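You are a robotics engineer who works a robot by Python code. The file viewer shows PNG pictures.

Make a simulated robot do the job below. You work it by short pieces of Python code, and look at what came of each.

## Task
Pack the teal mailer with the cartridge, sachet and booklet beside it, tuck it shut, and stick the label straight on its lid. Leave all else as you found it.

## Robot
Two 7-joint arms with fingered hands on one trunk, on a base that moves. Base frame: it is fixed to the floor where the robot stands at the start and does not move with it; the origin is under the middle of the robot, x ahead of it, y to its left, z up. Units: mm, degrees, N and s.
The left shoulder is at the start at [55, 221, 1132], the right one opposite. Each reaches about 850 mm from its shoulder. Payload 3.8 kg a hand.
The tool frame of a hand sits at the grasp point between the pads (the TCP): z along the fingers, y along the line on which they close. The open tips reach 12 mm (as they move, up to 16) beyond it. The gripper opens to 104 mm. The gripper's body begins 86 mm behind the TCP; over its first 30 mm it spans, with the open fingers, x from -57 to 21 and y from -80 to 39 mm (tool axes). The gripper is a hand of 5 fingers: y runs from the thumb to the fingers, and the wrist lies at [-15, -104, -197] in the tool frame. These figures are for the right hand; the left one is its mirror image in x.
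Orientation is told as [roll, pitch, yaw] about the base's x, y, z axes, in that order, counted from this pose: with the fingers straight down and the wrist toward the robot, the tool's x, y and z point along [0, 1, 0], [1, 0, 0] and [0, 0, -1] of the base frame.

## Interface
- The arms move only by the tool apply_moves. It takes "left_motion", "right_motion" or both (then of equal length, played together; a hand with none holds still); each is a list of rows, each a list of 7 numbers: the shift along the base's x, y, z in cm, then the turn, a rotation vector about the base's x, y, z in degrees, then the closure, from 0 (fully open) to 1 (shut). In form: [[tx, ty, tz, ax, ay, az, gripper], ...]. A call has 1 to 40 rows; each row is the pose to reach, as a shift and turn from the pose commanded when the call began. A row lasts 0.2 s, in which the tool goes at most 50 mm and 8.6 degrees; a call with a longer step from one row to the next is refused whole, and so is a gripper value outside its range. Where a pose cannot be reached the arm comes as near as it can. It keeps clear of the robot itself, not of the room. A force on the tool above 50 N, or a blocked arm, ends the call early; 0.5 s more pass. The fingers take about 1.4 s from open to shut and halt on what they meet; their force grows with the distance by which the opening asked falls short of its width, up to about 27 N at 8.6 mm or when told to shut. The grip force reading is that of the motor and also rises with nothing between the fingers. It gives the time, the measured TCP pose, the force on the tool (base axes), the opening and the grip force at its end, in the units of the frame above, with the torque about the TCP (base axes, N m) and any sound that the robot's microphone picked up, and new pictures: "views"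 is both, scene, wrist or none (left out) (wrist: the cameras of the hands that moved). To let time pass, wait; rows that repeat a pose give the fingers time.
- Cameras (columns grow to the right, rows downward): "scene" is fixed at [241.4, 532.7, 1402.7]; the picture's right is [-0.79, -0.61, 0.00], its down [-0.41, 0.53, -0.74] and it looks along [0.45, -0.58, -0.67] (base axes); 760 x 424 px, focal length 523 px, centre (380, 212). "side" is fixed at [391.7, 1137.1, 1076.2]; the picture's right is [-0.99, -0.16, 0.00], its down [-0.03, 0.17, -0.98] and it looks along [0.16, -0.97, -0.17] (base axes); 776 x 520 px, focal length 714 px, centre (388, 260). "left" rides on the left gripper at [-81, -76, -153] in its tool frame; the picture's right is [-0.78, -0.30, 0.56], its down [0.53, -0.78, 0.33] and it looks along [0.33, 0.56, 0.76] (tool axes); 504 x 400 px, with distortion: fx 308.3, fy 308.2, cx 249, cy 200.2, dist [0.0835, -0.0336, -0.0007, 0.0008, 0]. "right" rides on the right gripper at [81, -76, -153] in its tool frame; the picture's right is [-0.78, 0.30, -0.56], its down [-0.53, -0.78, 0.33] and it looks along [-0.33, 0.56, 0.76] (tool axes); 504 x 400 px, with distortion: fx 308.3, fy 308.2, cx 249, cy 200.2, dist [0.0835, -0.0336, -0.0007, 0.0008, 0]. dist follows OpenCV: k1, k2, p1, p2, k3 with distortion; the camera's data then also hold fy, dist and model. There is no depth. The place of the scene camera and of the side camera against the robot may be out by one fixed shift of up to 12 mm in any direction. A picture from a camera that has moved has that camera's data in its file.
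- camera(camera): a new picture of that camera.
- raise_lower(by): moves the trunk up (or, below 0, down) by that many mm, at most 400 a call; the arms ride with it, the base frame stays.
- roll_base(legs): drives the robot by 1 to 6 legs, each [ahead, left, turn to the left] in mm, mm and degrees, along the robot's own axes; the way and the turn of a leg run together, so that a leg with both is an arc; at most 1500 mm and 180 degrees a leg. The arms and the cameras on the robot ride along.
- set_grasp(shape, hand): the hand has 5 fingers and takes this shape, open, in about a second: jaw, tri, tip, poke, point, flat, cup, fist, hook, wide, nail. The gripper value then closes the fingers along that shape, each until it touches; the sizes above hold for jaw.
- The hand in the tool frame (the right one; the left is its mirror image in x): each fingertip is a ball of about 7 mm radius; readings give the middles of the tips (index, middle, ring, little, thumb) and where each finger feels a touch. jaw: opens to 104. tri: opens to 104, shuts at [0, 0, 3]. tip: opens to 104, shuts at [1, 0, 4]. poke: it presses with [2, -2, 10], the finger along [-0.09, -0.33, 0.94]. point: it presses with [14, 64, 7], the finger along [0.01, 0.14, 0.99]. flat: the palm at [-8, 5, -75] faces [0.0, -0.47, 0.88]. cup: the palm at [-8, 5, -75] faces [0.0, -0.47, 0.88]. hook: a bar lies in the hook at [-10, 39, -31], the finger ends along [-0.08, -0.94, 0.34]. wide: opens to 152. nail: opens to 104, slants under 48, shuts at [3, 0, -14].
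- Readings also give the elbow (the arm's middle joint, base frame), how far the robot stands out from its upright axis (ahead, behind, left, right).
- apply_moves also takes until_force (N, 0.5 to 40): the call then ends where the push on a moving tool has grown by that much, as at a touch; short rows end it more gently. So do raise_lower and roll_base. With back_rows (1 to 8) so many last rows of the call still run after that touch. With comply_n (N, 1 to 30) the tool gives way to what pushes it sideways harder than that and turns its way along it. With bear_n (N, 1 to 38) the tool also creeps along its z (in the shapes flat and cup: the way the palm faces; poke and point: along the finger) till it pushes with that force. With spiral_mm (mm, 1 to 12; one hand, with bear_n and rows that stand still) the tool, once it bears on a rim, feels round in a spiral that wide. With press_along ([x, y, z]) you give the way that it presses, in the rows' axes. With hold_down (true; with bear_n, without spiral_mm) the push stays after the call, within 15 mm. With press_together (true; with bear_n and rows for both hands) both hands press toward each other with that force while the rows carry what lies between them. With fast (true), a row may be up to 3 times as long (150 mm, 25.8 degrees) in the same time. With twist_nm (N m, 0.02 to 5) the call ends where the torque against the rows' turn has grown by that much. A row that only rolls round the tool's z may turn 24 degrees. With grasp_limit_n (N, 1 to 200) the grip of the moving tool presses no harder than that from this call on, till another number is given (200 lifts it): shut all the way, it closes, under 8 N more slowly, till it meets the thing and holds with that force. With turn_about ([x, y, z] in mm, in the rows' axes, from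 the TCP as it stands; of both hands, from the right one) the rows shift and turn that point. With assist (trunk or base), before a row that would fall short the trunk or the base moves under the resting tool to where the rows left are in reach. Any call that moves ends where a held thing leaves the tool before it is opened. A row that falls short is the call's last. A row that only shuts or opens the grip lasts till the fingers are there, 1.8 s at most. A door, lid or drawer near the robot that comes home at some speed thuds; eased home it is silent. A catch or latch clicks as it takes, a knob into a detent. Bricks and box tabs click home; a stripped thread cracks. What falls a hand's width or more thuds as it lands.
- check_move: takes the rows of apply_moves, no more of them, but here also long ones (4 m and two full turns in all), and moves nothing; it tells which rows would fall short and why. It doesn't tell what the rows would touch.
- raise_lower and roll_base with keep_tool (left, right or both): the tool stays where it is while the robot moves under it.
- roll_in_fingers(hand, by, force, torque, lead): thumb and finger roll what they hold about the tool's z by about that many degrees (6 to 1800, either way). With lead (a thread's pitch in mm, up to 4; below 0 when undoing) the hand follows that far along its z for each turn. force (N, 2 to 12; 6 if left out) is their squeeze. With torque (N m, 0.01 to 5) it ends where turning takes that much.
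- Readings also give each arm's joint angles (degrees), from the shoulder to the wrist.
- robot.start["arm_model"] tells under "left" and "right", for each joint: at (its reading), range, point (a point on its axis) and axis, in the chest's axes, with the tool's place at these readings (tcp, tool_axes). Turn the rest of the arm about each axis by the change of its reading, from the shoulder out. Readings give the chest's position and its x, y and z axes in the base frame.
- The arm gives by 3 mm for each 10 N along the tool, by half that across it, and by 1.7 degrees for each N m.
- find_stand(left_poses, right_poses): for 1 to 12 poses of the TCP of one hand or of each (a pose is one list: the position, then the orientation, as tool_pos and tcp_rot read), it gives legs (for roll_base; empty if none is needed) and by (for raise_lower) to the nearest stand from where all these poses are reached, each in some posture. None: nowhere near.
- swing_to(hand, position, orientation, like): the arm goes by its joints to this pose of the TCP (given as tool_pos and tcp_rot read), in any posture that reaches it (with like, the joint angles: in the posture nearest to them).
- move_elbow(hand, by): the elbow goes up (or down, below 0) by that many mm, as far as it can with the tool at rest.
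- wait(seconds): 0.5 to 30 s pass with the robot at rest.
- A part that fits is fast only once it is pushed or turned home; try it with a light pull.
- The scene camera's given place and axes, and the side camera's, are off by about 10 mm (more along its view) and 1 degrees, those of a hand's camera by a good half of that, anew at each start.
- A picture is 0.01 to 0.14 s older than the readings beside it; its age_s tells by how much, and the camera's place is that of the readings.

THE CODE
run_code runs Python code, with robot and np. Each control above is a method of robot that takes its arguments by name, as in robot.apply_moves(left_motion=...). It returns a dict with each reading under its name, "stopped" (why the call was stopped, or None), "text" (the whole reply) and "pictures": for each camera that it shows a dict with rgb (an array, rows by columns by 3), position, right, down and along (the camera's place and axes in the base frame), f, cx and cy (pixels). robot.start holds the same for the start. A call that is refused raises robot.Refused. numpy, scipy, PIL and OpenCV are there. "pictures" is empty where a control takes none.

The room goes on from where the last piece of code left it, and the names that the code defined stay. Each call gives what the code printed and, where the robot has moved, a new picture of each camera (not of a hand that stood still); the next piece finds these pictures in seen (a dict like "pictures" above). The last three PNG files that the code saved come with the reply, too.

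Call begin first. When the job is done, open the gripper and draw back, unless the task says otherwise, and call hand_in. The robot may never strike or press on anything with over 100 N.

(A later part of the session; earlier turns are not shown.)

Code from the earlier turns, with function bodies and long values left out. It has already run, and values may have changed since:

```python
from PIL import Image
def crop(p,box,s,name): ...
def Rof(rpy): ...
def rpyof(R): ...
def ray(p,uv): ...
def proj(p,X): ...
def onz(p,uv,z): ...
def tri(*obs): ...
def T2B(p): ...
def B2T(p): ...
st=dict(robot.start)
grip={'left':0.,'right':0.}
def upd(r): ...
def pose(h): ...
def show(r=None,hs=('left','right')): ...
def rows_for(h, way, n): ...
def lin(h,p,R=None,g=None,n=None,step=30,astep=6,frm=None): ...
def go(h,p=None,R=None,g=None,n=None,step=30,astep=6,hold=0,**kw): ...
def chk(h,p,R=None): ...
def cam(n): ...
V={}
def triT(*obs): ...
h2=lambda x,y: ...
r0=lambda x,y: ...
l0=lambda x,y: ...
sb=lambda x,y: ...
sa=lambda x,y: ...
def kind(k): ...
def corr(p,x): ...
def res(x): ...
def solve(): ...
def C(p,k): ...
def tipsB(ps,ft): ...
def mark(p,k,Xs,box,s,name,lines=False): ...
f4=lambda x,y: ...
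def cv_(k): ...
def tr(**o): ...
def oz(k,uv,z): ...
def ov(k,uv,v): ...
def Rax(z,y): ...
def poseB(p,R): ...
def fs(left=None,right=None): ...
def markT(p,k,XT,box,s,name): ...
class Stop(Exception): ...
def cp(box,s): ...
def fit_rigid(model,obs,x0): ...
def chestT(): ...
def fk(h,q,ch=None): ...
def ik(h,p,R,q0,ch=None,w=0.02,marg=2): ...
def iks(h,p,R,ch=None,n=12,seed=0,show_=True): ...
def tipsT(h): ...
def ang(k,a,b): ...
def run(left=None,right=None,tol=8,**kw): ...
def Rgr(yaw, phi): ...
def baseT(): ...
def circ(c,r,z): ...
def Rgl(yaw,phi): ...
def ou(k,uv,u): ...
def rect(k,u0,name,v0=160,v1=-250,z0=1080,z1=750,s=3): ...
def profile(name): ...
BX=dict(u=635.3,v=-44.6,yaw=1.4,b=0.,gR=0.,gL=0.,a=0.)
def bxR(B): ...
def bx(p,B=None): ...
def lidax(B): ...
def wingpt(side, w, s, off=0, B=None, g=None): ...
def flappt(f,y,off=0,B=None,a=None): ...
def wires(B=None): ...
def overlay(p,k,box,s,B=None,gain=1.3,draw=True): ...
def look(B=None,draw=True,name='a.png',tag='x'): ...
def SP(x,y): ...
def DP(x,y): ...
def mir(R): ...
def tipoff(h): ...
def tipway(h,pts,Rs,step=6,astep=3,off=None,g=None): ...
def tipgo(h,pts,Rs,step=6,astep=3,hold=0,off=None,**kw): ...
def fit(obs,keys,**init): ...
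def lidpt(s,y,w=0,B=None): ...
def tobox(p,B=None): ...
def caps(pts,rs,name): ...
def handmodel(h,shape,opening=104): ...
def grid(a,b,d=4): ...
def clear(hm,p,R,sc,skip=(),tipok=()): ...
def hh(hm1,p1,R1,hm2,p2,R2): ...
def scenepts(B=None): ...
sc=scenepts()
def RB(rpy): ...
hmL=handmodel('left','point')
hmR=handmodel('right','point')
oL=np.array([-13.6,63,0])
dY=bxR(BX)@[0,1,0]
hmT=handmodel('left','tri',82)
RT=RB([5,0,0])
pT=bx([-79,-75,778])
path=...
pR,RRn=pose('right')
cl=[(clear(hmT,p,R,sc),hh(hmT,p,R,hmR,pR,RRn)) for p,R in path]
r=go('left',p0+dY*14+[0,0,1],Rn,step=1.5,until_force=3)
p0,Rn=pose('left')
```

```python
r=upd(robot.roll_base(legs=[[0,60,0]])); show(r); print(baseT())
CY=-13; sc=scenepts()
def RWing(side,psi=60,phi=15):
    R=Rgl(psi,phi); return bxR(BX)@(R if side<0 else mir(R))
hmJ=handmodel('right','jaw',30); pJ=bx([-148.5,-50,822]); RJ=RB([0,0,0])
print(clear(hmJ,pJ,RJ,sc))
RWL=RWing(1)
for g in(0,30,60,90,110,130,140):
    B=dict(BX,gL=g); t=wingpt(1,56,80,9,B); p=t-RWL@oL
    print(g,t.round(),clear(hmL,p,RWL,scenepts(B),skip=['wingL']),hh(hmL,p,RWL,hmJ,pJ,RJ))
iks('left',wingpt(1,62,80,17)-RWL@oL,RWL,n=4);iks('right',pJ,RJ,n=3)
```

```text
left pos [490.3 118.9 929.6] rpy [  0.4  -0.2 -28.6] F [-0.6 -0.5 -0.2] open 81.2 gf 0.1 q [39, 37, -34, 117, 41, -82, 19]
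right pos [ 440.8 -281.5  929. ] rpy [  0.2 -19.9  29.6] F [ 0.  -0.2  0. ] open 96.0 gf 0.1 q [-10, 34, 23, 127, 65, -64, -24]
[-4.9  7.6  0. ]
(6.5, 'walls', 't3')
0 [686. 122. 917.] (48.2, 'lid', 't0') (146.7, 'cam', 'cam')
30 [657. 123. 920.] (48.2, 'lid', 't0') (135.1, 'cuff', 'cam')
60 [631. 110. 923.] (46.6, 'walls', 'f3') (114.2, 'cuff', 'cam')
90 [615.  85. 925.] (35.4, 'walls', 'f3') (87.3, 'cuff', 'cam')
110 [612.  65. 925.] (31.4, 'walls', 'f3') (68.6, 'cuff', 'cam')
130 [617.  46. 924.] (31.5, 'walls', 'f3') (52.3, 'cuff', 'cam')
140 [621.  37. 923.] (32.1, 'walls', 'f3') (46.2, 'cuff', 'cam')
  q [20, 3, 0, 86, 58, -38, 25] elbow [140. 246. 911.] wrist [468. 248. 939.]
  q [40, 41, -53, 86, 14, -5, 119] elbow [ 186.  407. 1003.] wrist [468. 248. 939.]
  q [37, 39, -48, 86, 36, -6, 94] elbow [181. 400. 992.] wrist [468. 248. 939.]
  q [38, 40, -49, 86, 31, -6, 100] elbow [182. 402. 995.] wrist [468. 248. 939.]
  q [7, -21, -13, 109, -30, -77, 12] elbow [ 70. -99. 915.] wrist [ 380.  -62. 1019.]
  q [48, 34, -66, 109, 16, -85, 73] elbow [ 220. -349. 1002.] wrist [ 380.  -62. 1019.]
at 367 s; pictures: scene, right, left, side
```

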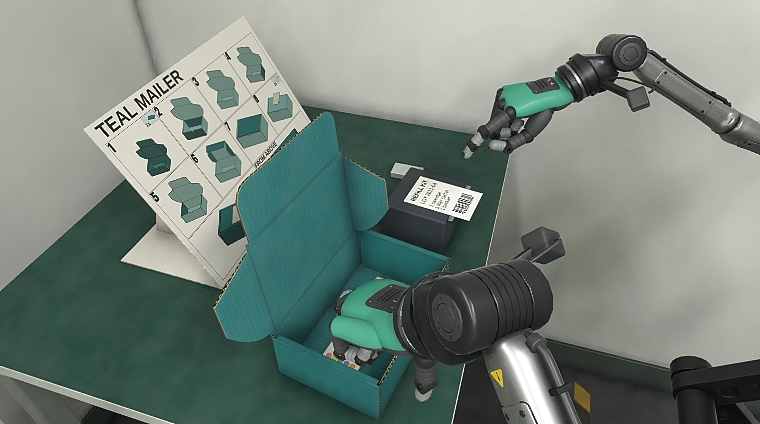

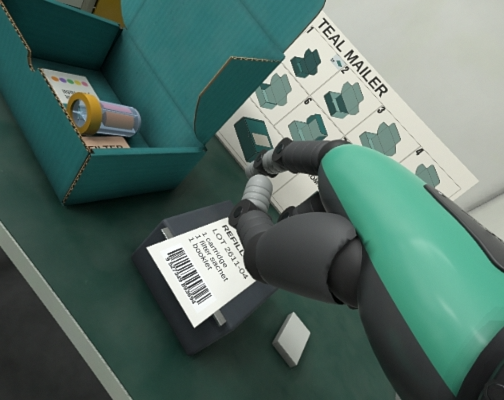

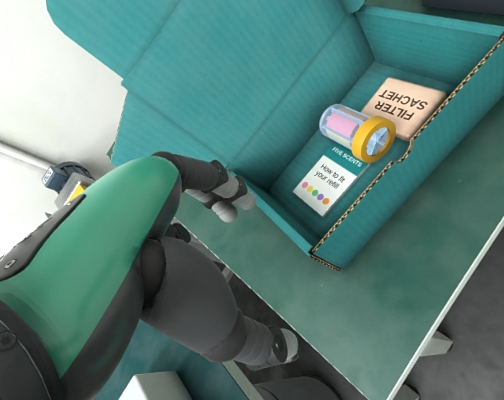

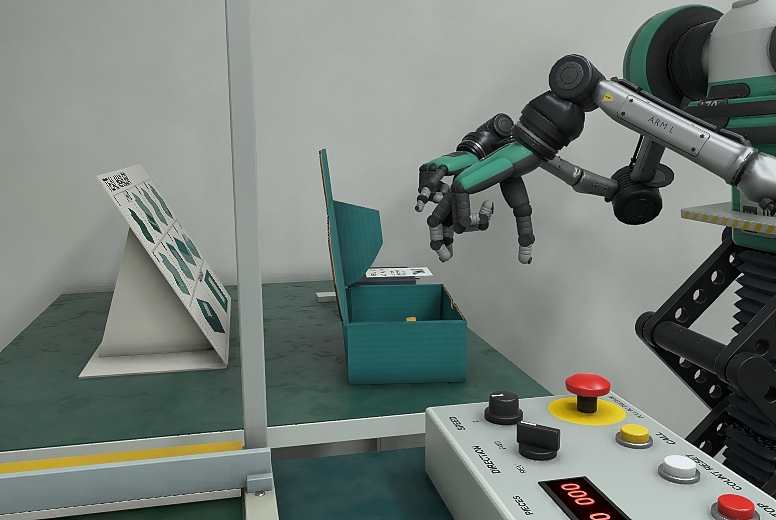

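```python
go('left',[480,160,935],Rof([0,-10,-25]),step=20)
upd(robot.set_grasp(shape='point',hand='left')); grip['left']=0
upd(robot.set_grasp(shape='jaw',hand='right')); grip['right']=0
tipgo('left',[[610,200,945]],RWL,step=25,astep=6)
go('right',[470,-150,910],RB([0,-5,10]),g=0.7,step=25,grasp_limit_n=200)
go('right',pJ+[0,0,50],RJ,step=20); print(st['right_fingertips'])
r=go('right',pJ,RJ,step=5,until_force=2); assert not r['stopped']
r=run(right=lin('right',None,None,1.0,n=1)*2,grasp_limit_n=15)
p0,Rn=pose('right')
r=run(right=[(p0,Rn,1)]*6,bear_n=7,hold_down=True,press_along=[0,0,-1])
look()
```

```text
left pos [480.8 160.5 934.7] rpy [  0.1 -10.1 -25.3] F [ 0.   0.1 -0.1] open 81.2 gf 0.0 q [25, 47, -25, 127, 40, -69, 21]
left pos [549.9 182.3 929.4] rpy [-75.    0.4  21.7] F [-0.8 -0.  -1. ] open 0.0 gf 0.1 q [4, 27, -2, 107, 68, -32, 40]
  tip [609.4 202.6 943. ] meanF  [622.0, 354.0, 418.0, 462.0]
right pos [ 470.6 -150.9  910.3] rpy [ 0.3 -4.9  1.6] F [-0.5 -0.2 -0.4] open 30.6 gf 0.0 q [16, 22, -17, 128, 10, -90, 25]
right pos [487.5 -60.1 871.7] rpy [-0.5 -0.3 -8.3] F [-0.1 -0.4  0. ] open 29.5 gf 0.1 q [26, 12, -34, 113, -4, -96, 42]
[[6.2, 22.7, 3.7], [-11.1, 23.0, 3.6], [-27.0, 24.2, 0.6], [-43.5, 26.5, -12.1], [0.0, -23.6, 3.2]]
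right pos [482.8 -64.5 821.6] rpy [ 0.   0.1 -8.1] F [ 0.1  0.1 -0.9] open 29.5 gf 0.1 q [21, 14, -35, 110, -6, -87, 44]
right pos [484.6 -63.4 822.1] rpy [-0.  -0.1 -8.1] F [0.1 1.2 0.1] open 0.0 gf 14.5 q [21, 14, -35, 110, -5, -87, 44]
right_touch [[4.0, 0.6, 4.8], [-10.9, -0.5, 3.3], [-27.4, -1.2, 0.9], [-42.9, -0.1, -12.1], [-0.2, -3.3, 2.6]]
right pos [484.9 -63.2 821.7] rpy [ 0.2  0.  -8.3] F [0.6 1.7 5.8] open 0.0 gf 14.4 q [21, 14, -35, 110, -6, -88, 44]
right_touch [[3.7, -0.9, 4.5], [-10.8, -1.4, 3.1], [-28.0, -0.7, 0.8], [-44.2, -0.9, -12.4], [-0.5, -3.9, 2.9]]
at 383 s; pictures: scene, right, left, side, a.png
```

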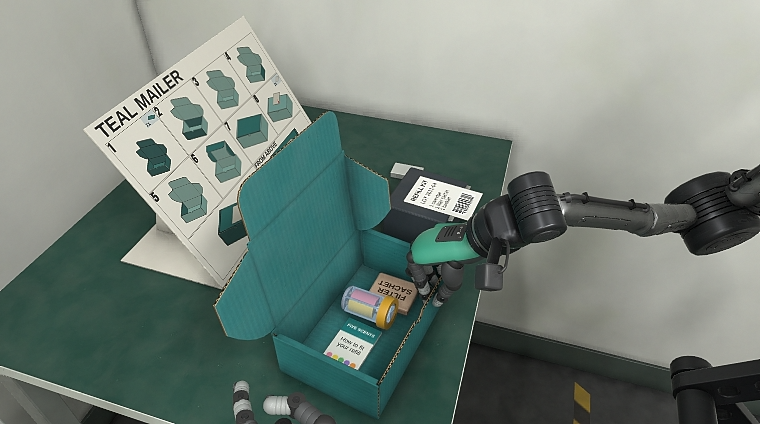

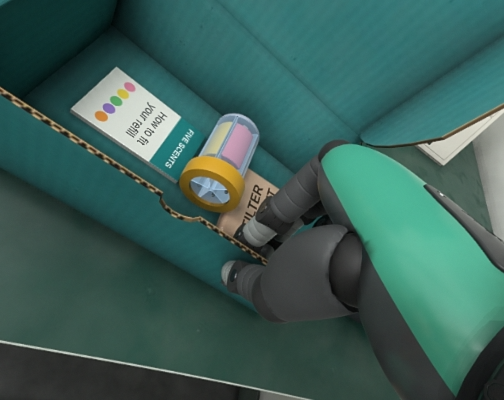

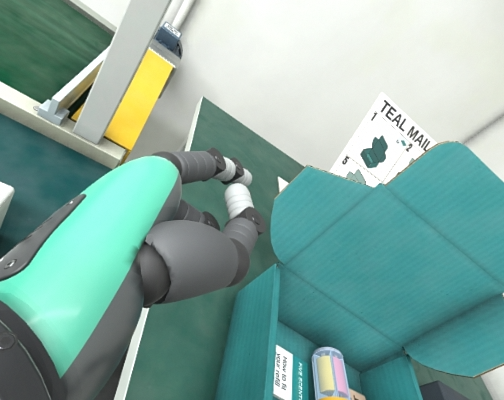

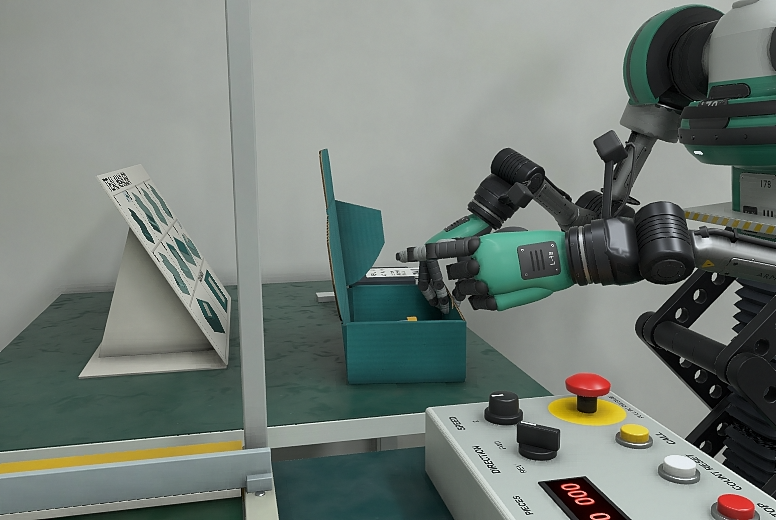

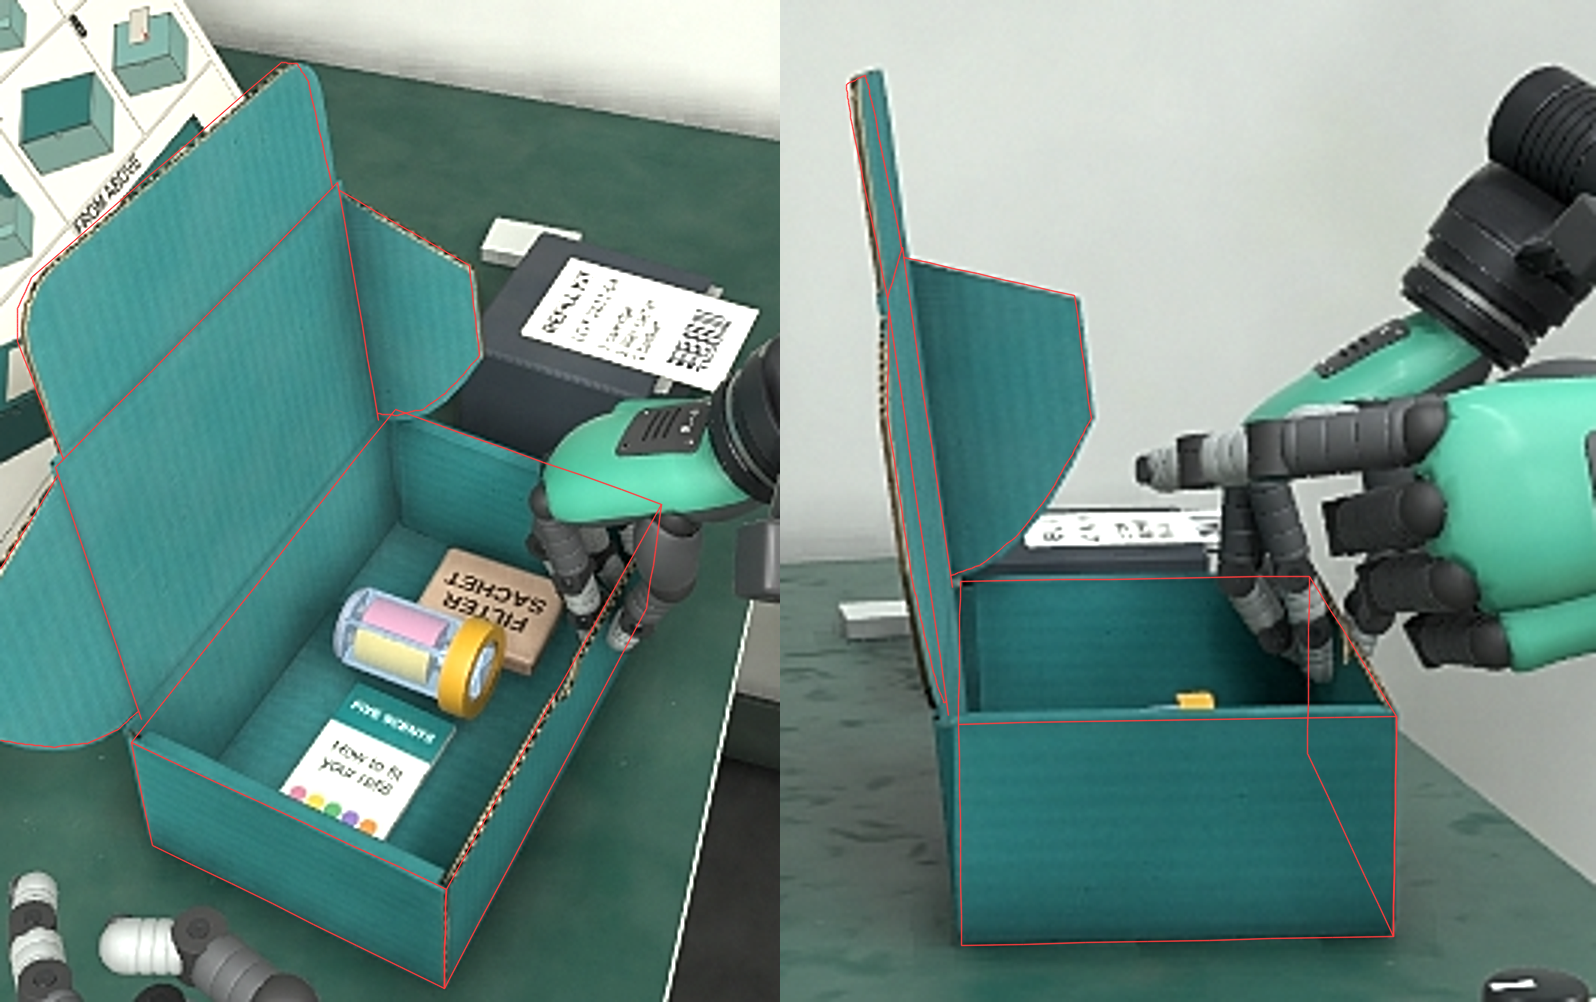

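```python
V['Lx']=cam('left')
post=tr(Lx=(92,137),Dx=(256,476)); print('post',post)
BX['hx']=6.;BX['u']-=1;BX['b']=-7.
assert post[0][1]>250 or post[0][0]>760
tipgo('left',[wingpt(1,95,77,10),wingpt(1,85,77,20),wingpt(1,62,77,17)],RWL,step=10,hold=2)
pts=[wingpt(1,59,77,9,dict(BX,b=-7+min(g,40)/10),g=g) for g in range(10,41,10)]+[wingpt(1,57,78,9,dict(BX,b=-3),g=g) for g in range(50,91,10)]
tipgo('left',pts,RWL,step=5,hold=4)
pts=[wingpt(1,56,80,9,dict(BX,b=b),g=g) for g,b in[(100,-4),(110,-5),(120,-6),(130,-7)]]
tipgo('left',pts,RWL,step=5,hold=5); show(None,['right'])
look(dict(BX,gL=130))
```

```text
post (array([780.6, 321.2, 767.9]), [4.8, 4.8])
left pos [635.7 106.  897.9] rpy [-75.1  -0.2  21.6] F [-0.4  0.1  0.9] open 0.0 gf 0.1 q [22, 15, -13, 85, 63, -27, 35]
right_touch [[5.7, -1.9, 3.5], [-11.1, -0.6, 3.3], [-28.6, -1.4, 0.1], [-42.8, -2.7, -12.1], [-0.5, -3.7, 2.8]]
  tip [695.1 126.2 912.2] meanF [-0.02, -0.47, -0.31] [707.0, 354.0, 355.0, 355.0]
left pos [550.   66.5 905.5] rpy [-75.   -0.1  21.7] F [1.1 0.7 0.2] open 0.0 gf 0.0 q [6, 12, -12, 106, 44, -28, 50]
left_touch [[-15.0, 59.3, 3.9], None, None, None, None]
right_touch [[6.3, -0.7, 5.1], [-10.9, -1.5, 3.9], [-27.9, -2.0, 0.3], [-42.8, -2.6, -11.6], [-1.6, -3.9, 3.1]]
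  tip [609.4  86.7 919.7] meanF [0.85, 0.99, -0.49] [621.0, 354.0, 339.0, 355.0]
left pos [559.   24.  910.1] rpy [-75.   -0.2  21.8] F [0.4 1.9 0.3] open 96.1 gf 0.2 q [10, 12, -20, 104, 30, -26, 64]
left_touch [[-15.4, 62.3, 6.3], None, None, None, None]
right_touch [[5.6, 0.9, 5.5], [-10.9, -0.3, 4.2], [-27.7, -1.8, -0.4], [-42.0, -3.5, -11.8], [-1.1, -3.0, 3.1]]
  tip [617.8  43.2 922.2] meanF [0.65, 1.89, -0.05] [629.0, 354.0, 339.0, 355.0]
right pos [485.  -64.2 819.9] rpy [ 0.2 -0.2 -8.6] F [ 2.6 -1.2  7.2] open 0.0 gf 14.6 q [21, 14, -35, 110, -6, -87, 44]
at 397 s; pictures: scene, left, side, a.png
```

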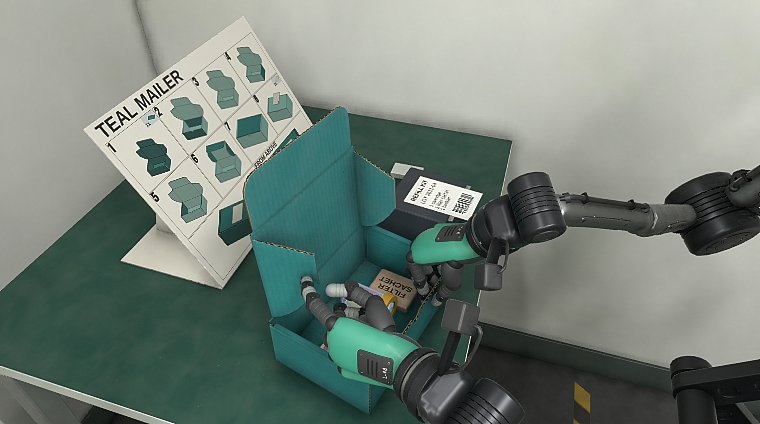

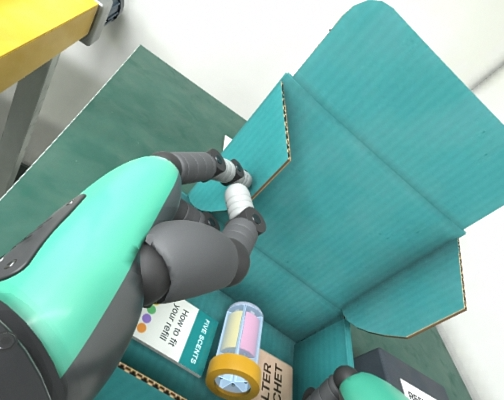

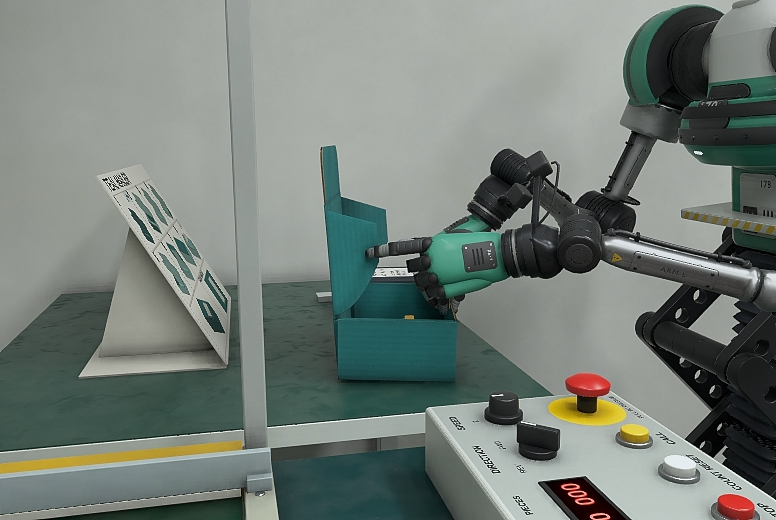

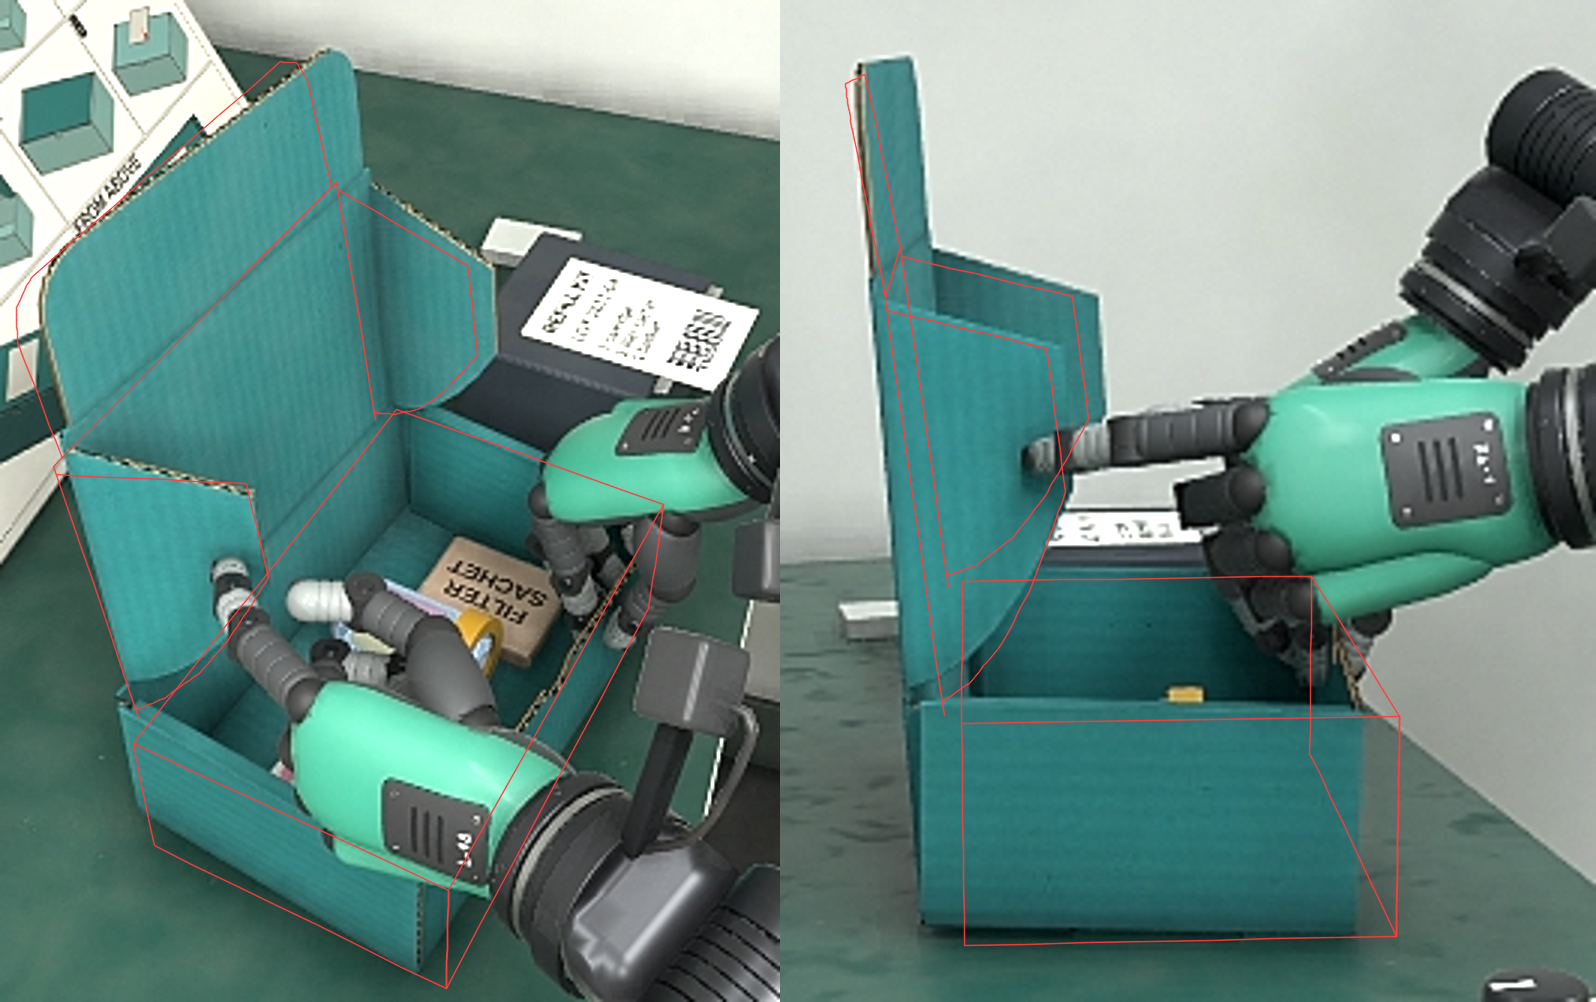

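```python
V['Lx']=seen['left']
fit([('Sx','FLb',SP(417,972)),('Sx','BLt',SP(120,708)),('Sx','BLb',SP(140,806)),('Dx','FLt',DP(1364,707)),('Dx','FLb',DP(1356,928)),('Dx','BLb',DP(920,925)),('Dx','BLt',DP(920,703)),('Sx','wRt',SP(493,266)),('Sx','wRl',SP(497,352)),('Sx','cR',SP(367,170)),('Sx','cL',SP(64,432)),('Sx','wLt',SP(252,491)),('Dx','wRt',DP(1099,295)),('Dx','wLt',DP(1061,345)),('Lx','wLt',(290,160)),('Lx','wRt',(464,310)),('Lx','cR',(464,231)),('Lx','cL',(287,74))],['u','v','yaw','b','gR','hx','gL'],gL=115)
look()
print(wingpt(1,0,80),tipsT('left')[0],st['right_fingertips'])
```

```text
{'u': 641.7, 'v': -48.0, 'yaw': -12.9, 'b': -0.8, 'gR': 89.9, 'gL': 121.4, 'a': -3.2, 'hx': 11.8} res [0.6 1.  2.1 2.8 2.  2.2 2.9 2.  0.3 2.2 2.7 0.3 3.5 4.6 0.9 2.1 1.5 1.2]
[677.9  52.4 918.5] [617.8  43.2 922.2] [[6.6, 4.8, 5.0], [-10.7, 5.5, 3.7], [-28.2, 2.9, 0.5], [-43.3, 1.8, -12.8], [0.4, -7.7, 3.4]]
at 397 s; pictures: a.png
```

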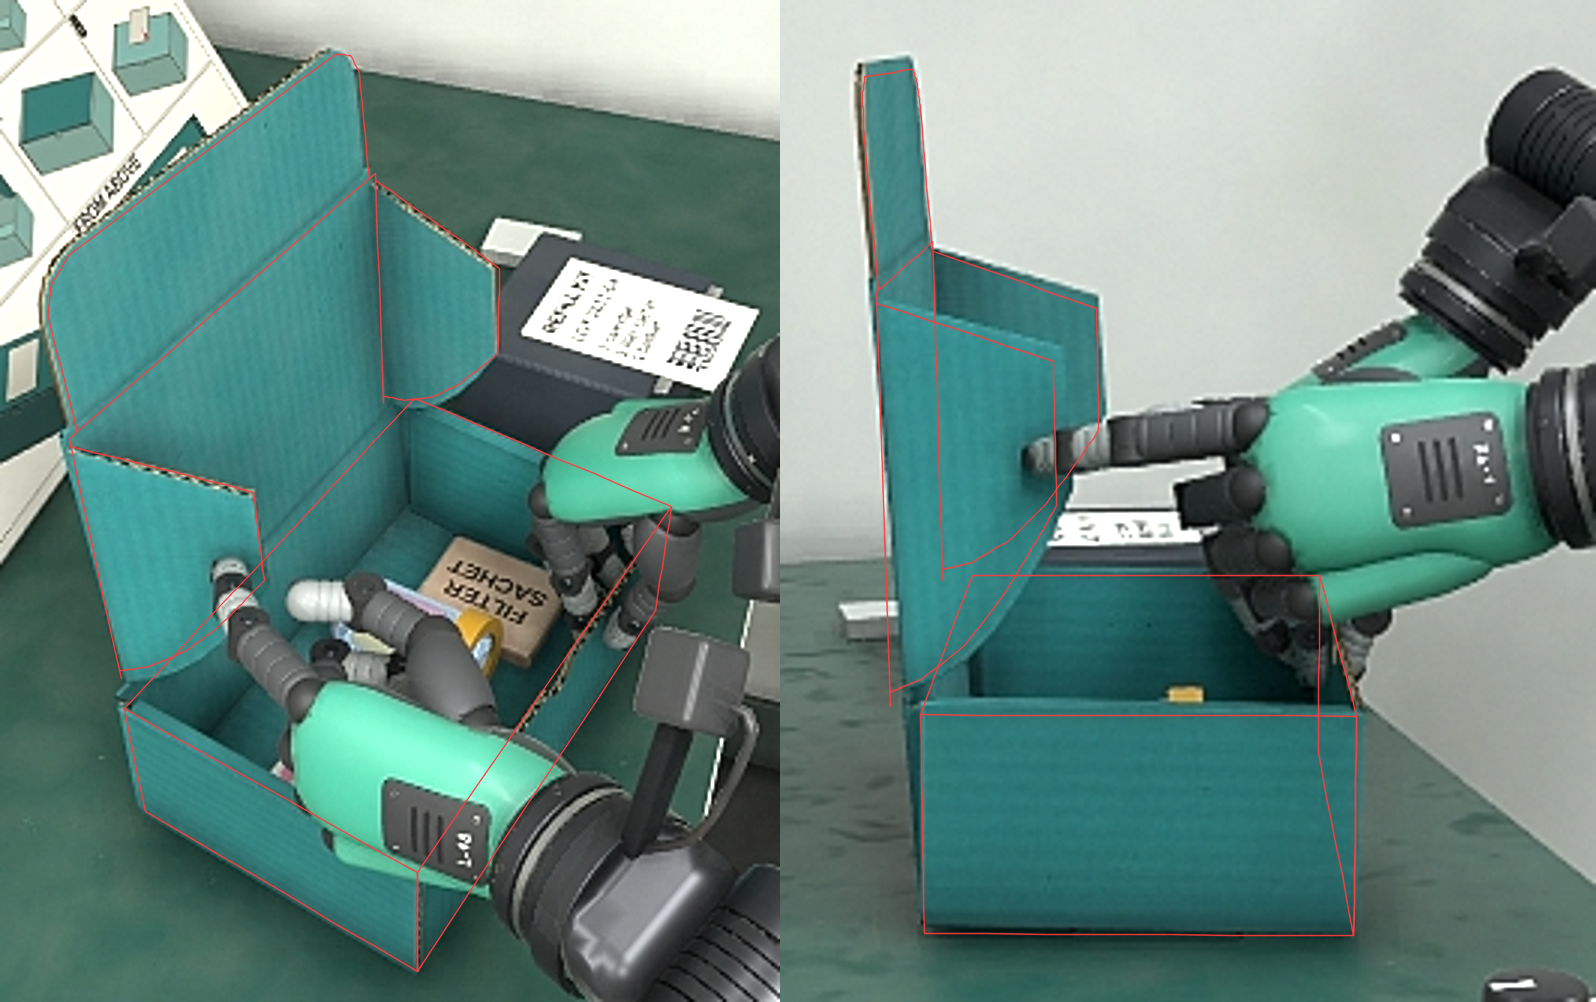

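```python
t0=tipsT('left')[0]; dpush=np.array([.41,-.91,0])
tipgo('left',[t0+dpush*15],RWL,step=3,hold=5)
look(dict(BX,gL=135),name='b.png',tag='y')
tipgo('left',[t0,t0+[-15,40,0],t0+[-35,75,5]],RWL,step=6,hold=3)
V['Lx']=cam('left');V['Rx']=cam('right'); look(dict(BX,gL=95)); show(None,['right'])
Image.fromarray(overlay(V['Lx'],'left',(0,0,504,400),2,dict(BX,gL=95),gain=1)).save('c.png')
```

```text
left pos [563.6   9.7 909.2] rpy [-75.2   0.4  21.5] F [-0.2  3.1  0.3] open 96.1 gf 0.0 q [12, 12, -22, 102, 28, -26, 68]
left_touch [[-18.3, 65.8, 6.2], None, None, None, None]
right_touch [[6.6, 0.6, 4.9], [-10.4, -1.3, 2.5], [-27.4, -2.0, 0.1], [-43.5, -3.5, -12.2], [-0.6, -3.1, 1.8]]
  tip [623.   29.  922.2] meanF [0.14, 1.86, -0.08] [635.0, 354.0, 336.0, 355.0]
left pos [525.3  99.8 915.5] rpy [-74.6  -0.2  21.4] F [ 0.3 -0.5  0. ] open 96.1 gf 0.2 q [4, 31, -18, 112, 40, -21, 69]
right_touch [[6.6, 0.9, 4.5], [-11.3, -1.1, 2.7], [-26.4, -2.2, -0.2], [-41.5, -3.7, -13.2], [-0.8, -3.2, 2.4]]
  tip [584.3 119.8 928.7] meanF [-0.21, -0.09, 0.01] [594.0, 354.0, 437.0, 355.0]
right pos [484.8 -64.6 819.7] rpy [ 0.2 -0.2 -8.7] F [ 2.2 -0.2  7.3] open 0.0 gf 15.4 q [21, 14, -35, 110, -6, -87, 45]
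at 403 s; pictures: scene, left, side, b.png, a.png, c.png
```

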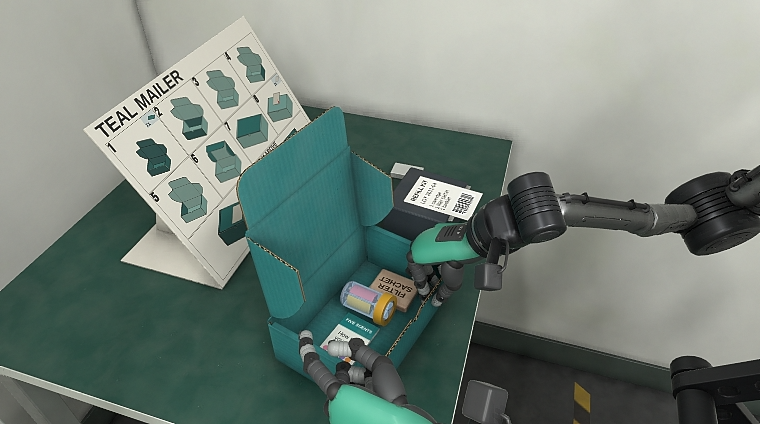

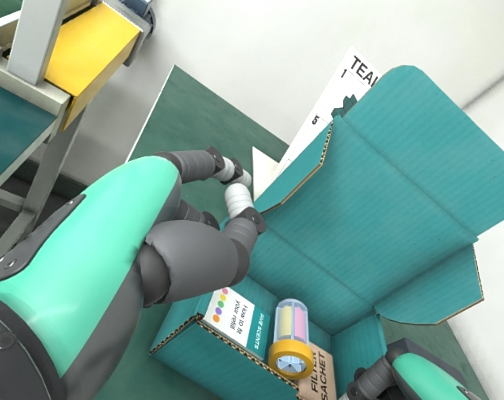

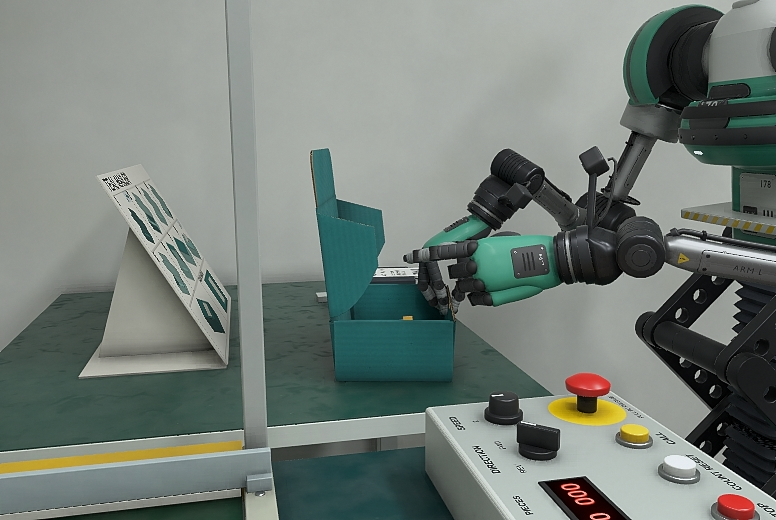

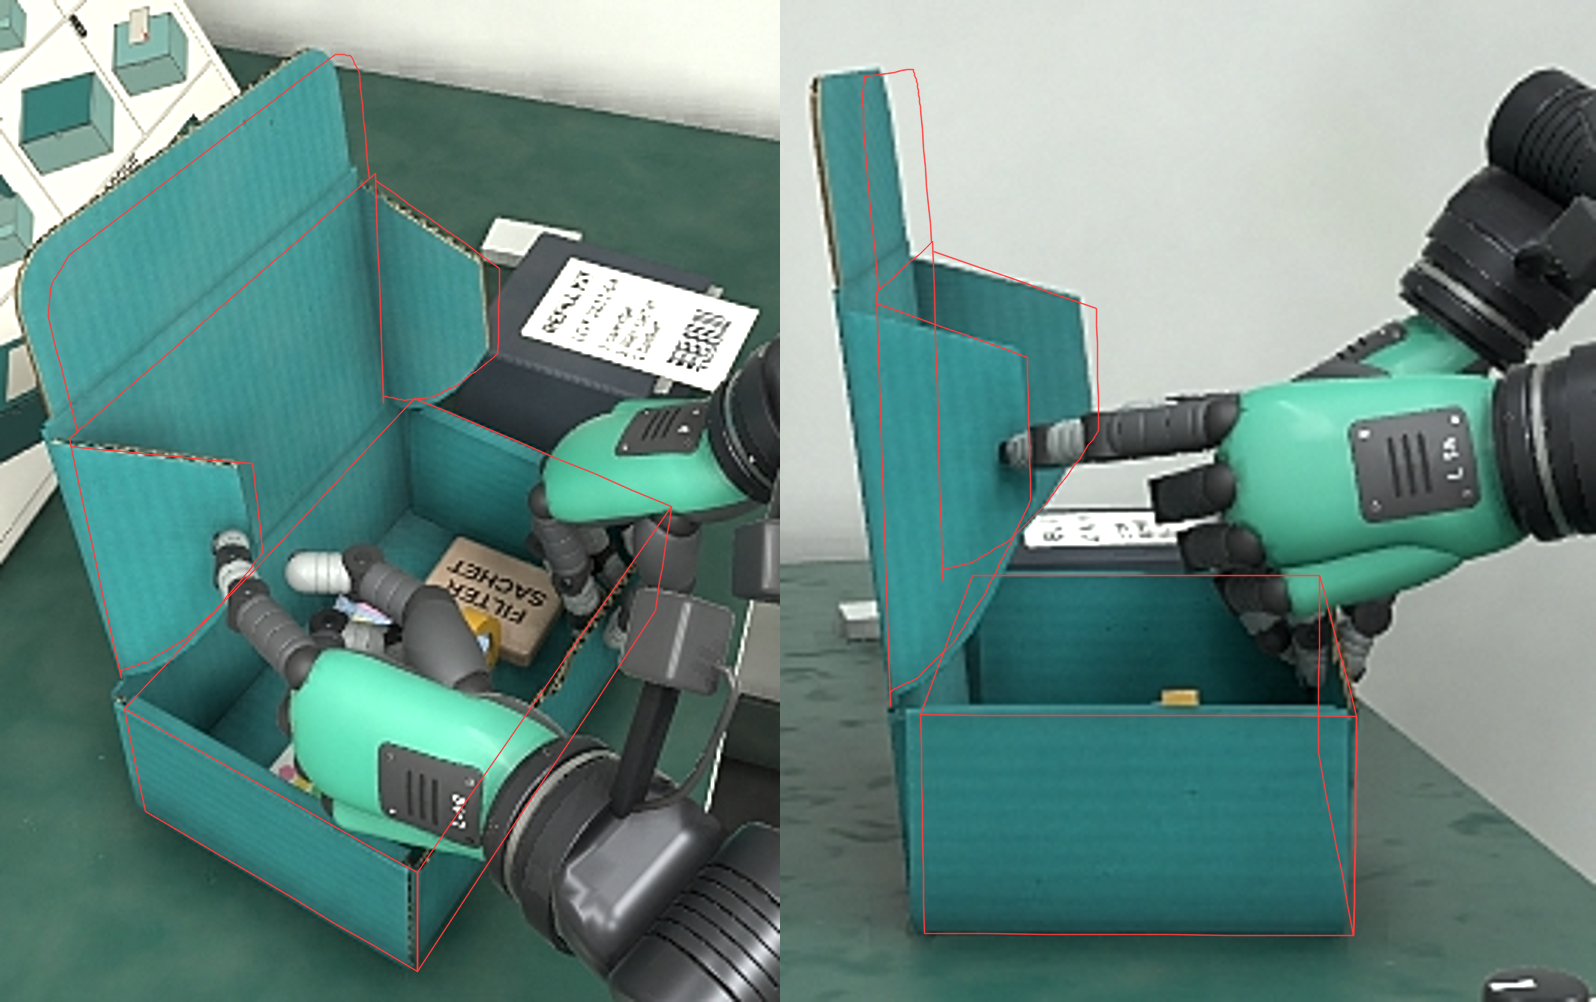

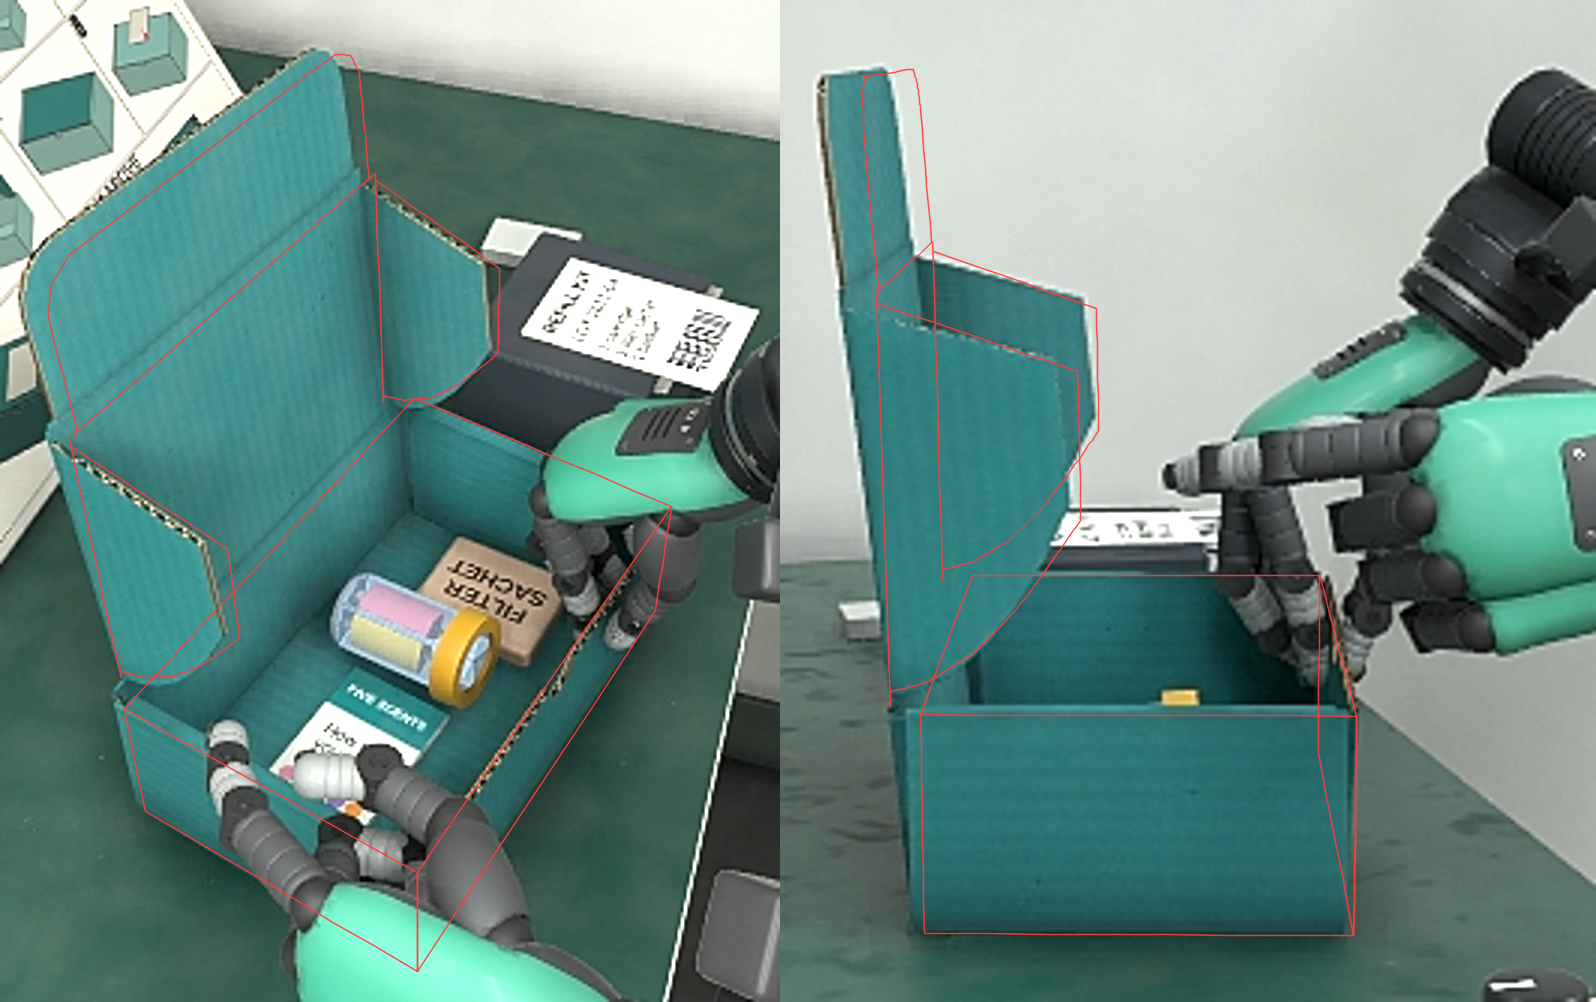

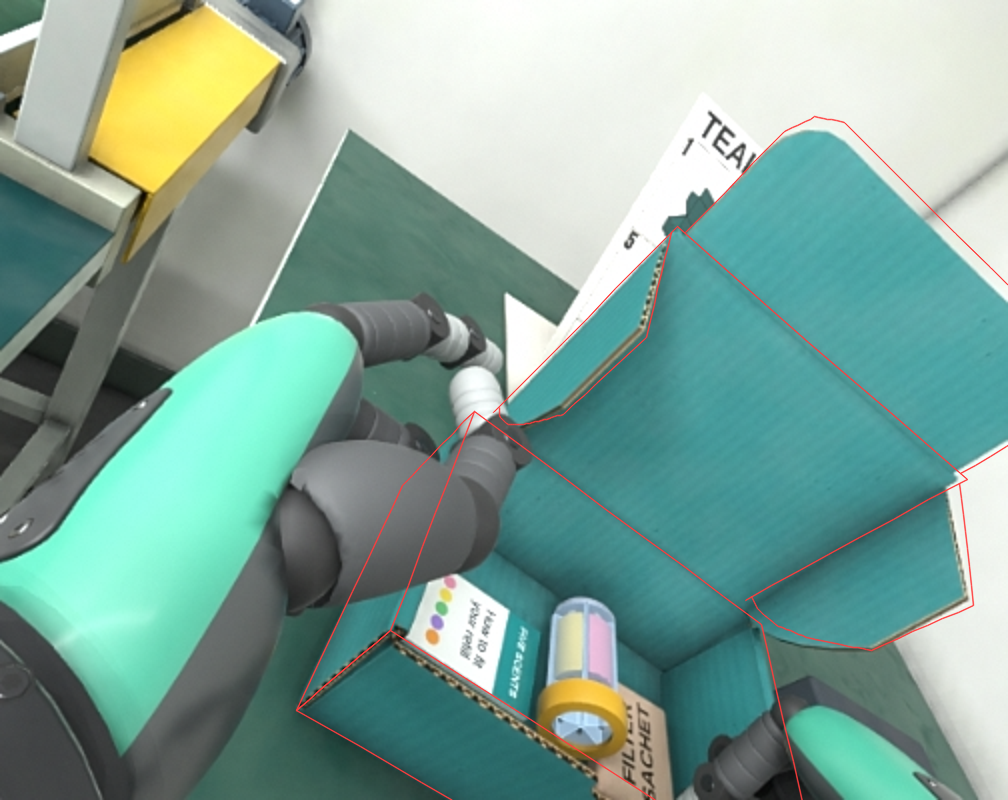

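```python
tipgo('left',[[540,190,945]],RWL,step=15)
p0,Rn=pose('right')
r=run(right=[(p0,Rn,1)]*5,bear_n=1,press_along=[0,0,-1])
p0,Rn=pose('right')
r=go('right',p0+[-2,-10,0.5],Rof([0,0,3]),step=2,astep=1,hold=2)
p0,Rn=pose('right')
run(right=[(p0,Rn,g) for g in (0.9,0.8,0.7,0.7)],grasp_limit_n=200)
go('right',p0+[0,0,60],Rn,step=10)
go('right',[455,-170,930],Rof([0,-10,25]),step=20); print(st['stands out'])
V['Lx']=cam('left');V['Rx']=cam('right'); BX.update(u=630,v=-25,yaw=0,b=-6,hx=7,gR=94,gL=94); look()
Image.fromarray(np.hstack([overlay(V['Lx'],'left',(0,0,504,400),2,gain=1),overlay(V['Rx'],'right',(0,0,504,400),2)])).save('b.png')
```

```text
left pos [480.9 168.9 932. ] rpy [-75.1  -0.2  21.5] F [-0.4 -0.3 -0.1] open 96.1 gf 0.0 q [-10, 48, -8, 121, 53, -12, 70]
right_touch [[6.8, 0.6, 6.2], [-11.5, -1.4, 2.8], [-27.2, -1.6, -0.1], [-42.7, -3.9, -11.7], [0.1, -3.1, 1.9]]
  tip [539.8 189.1 945.3] meanF  [549.0, 354.0, 516.0, 355.0]
right pos [483.4 -64.  819.4] rpy [-0.   0.2 -8.6] F [ 1.  -1.4  0.6] open 0.0 gf 14.5 q [21, 14, -35, 110, -6, -88, 44]
right_touch [[7.3, 1.4, 5.0], [-11.2, -1.1, 2.5], [-26.5, -2.6, -0.3], [-42.9, -5.5, -12.1], [-0.3, -3.3, 1.9]]
right pos [482.1 -74.7 821.1] rpy [0.  0.  2.8] F [-0.9  0.7  1.3] open 0.0 gf 15.3 q [20, 19, -33, 112, 4, -82, 35]
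right_touch [[7.8, 1.4, 4.9], [-9.5, -2.7, 2.9], None, None, [-0.1, -3.5, 3.2]]
right pos [482.2 -74.6 820.8] rpy [0.  0.  3.1] F [-0.2  0.5  0.2] open 29.9 gf 0.0 q [20, 19, -33, 112, 4, -82, 35]
right pos [482.2 -74.2 880.8] rpy [0.  0.  3.1] F [ 0.4 -0.5  0.1] open 30.0 gf 0.1 q [25, 18, -31, 117, 7, -92, 33]
right pos [ 454.7 -169.5  929.6] rpy [  0.2 -10.   24.7] F [ 0.4  0.1 -0.4] open 30.0 gf 0.0 q [10, 38, -7, 131, 39, -74, 8]
[550.0, 354.0, 517.0, 474.0]
at 415 s; pictures: scene, right, left, side, a.png
```

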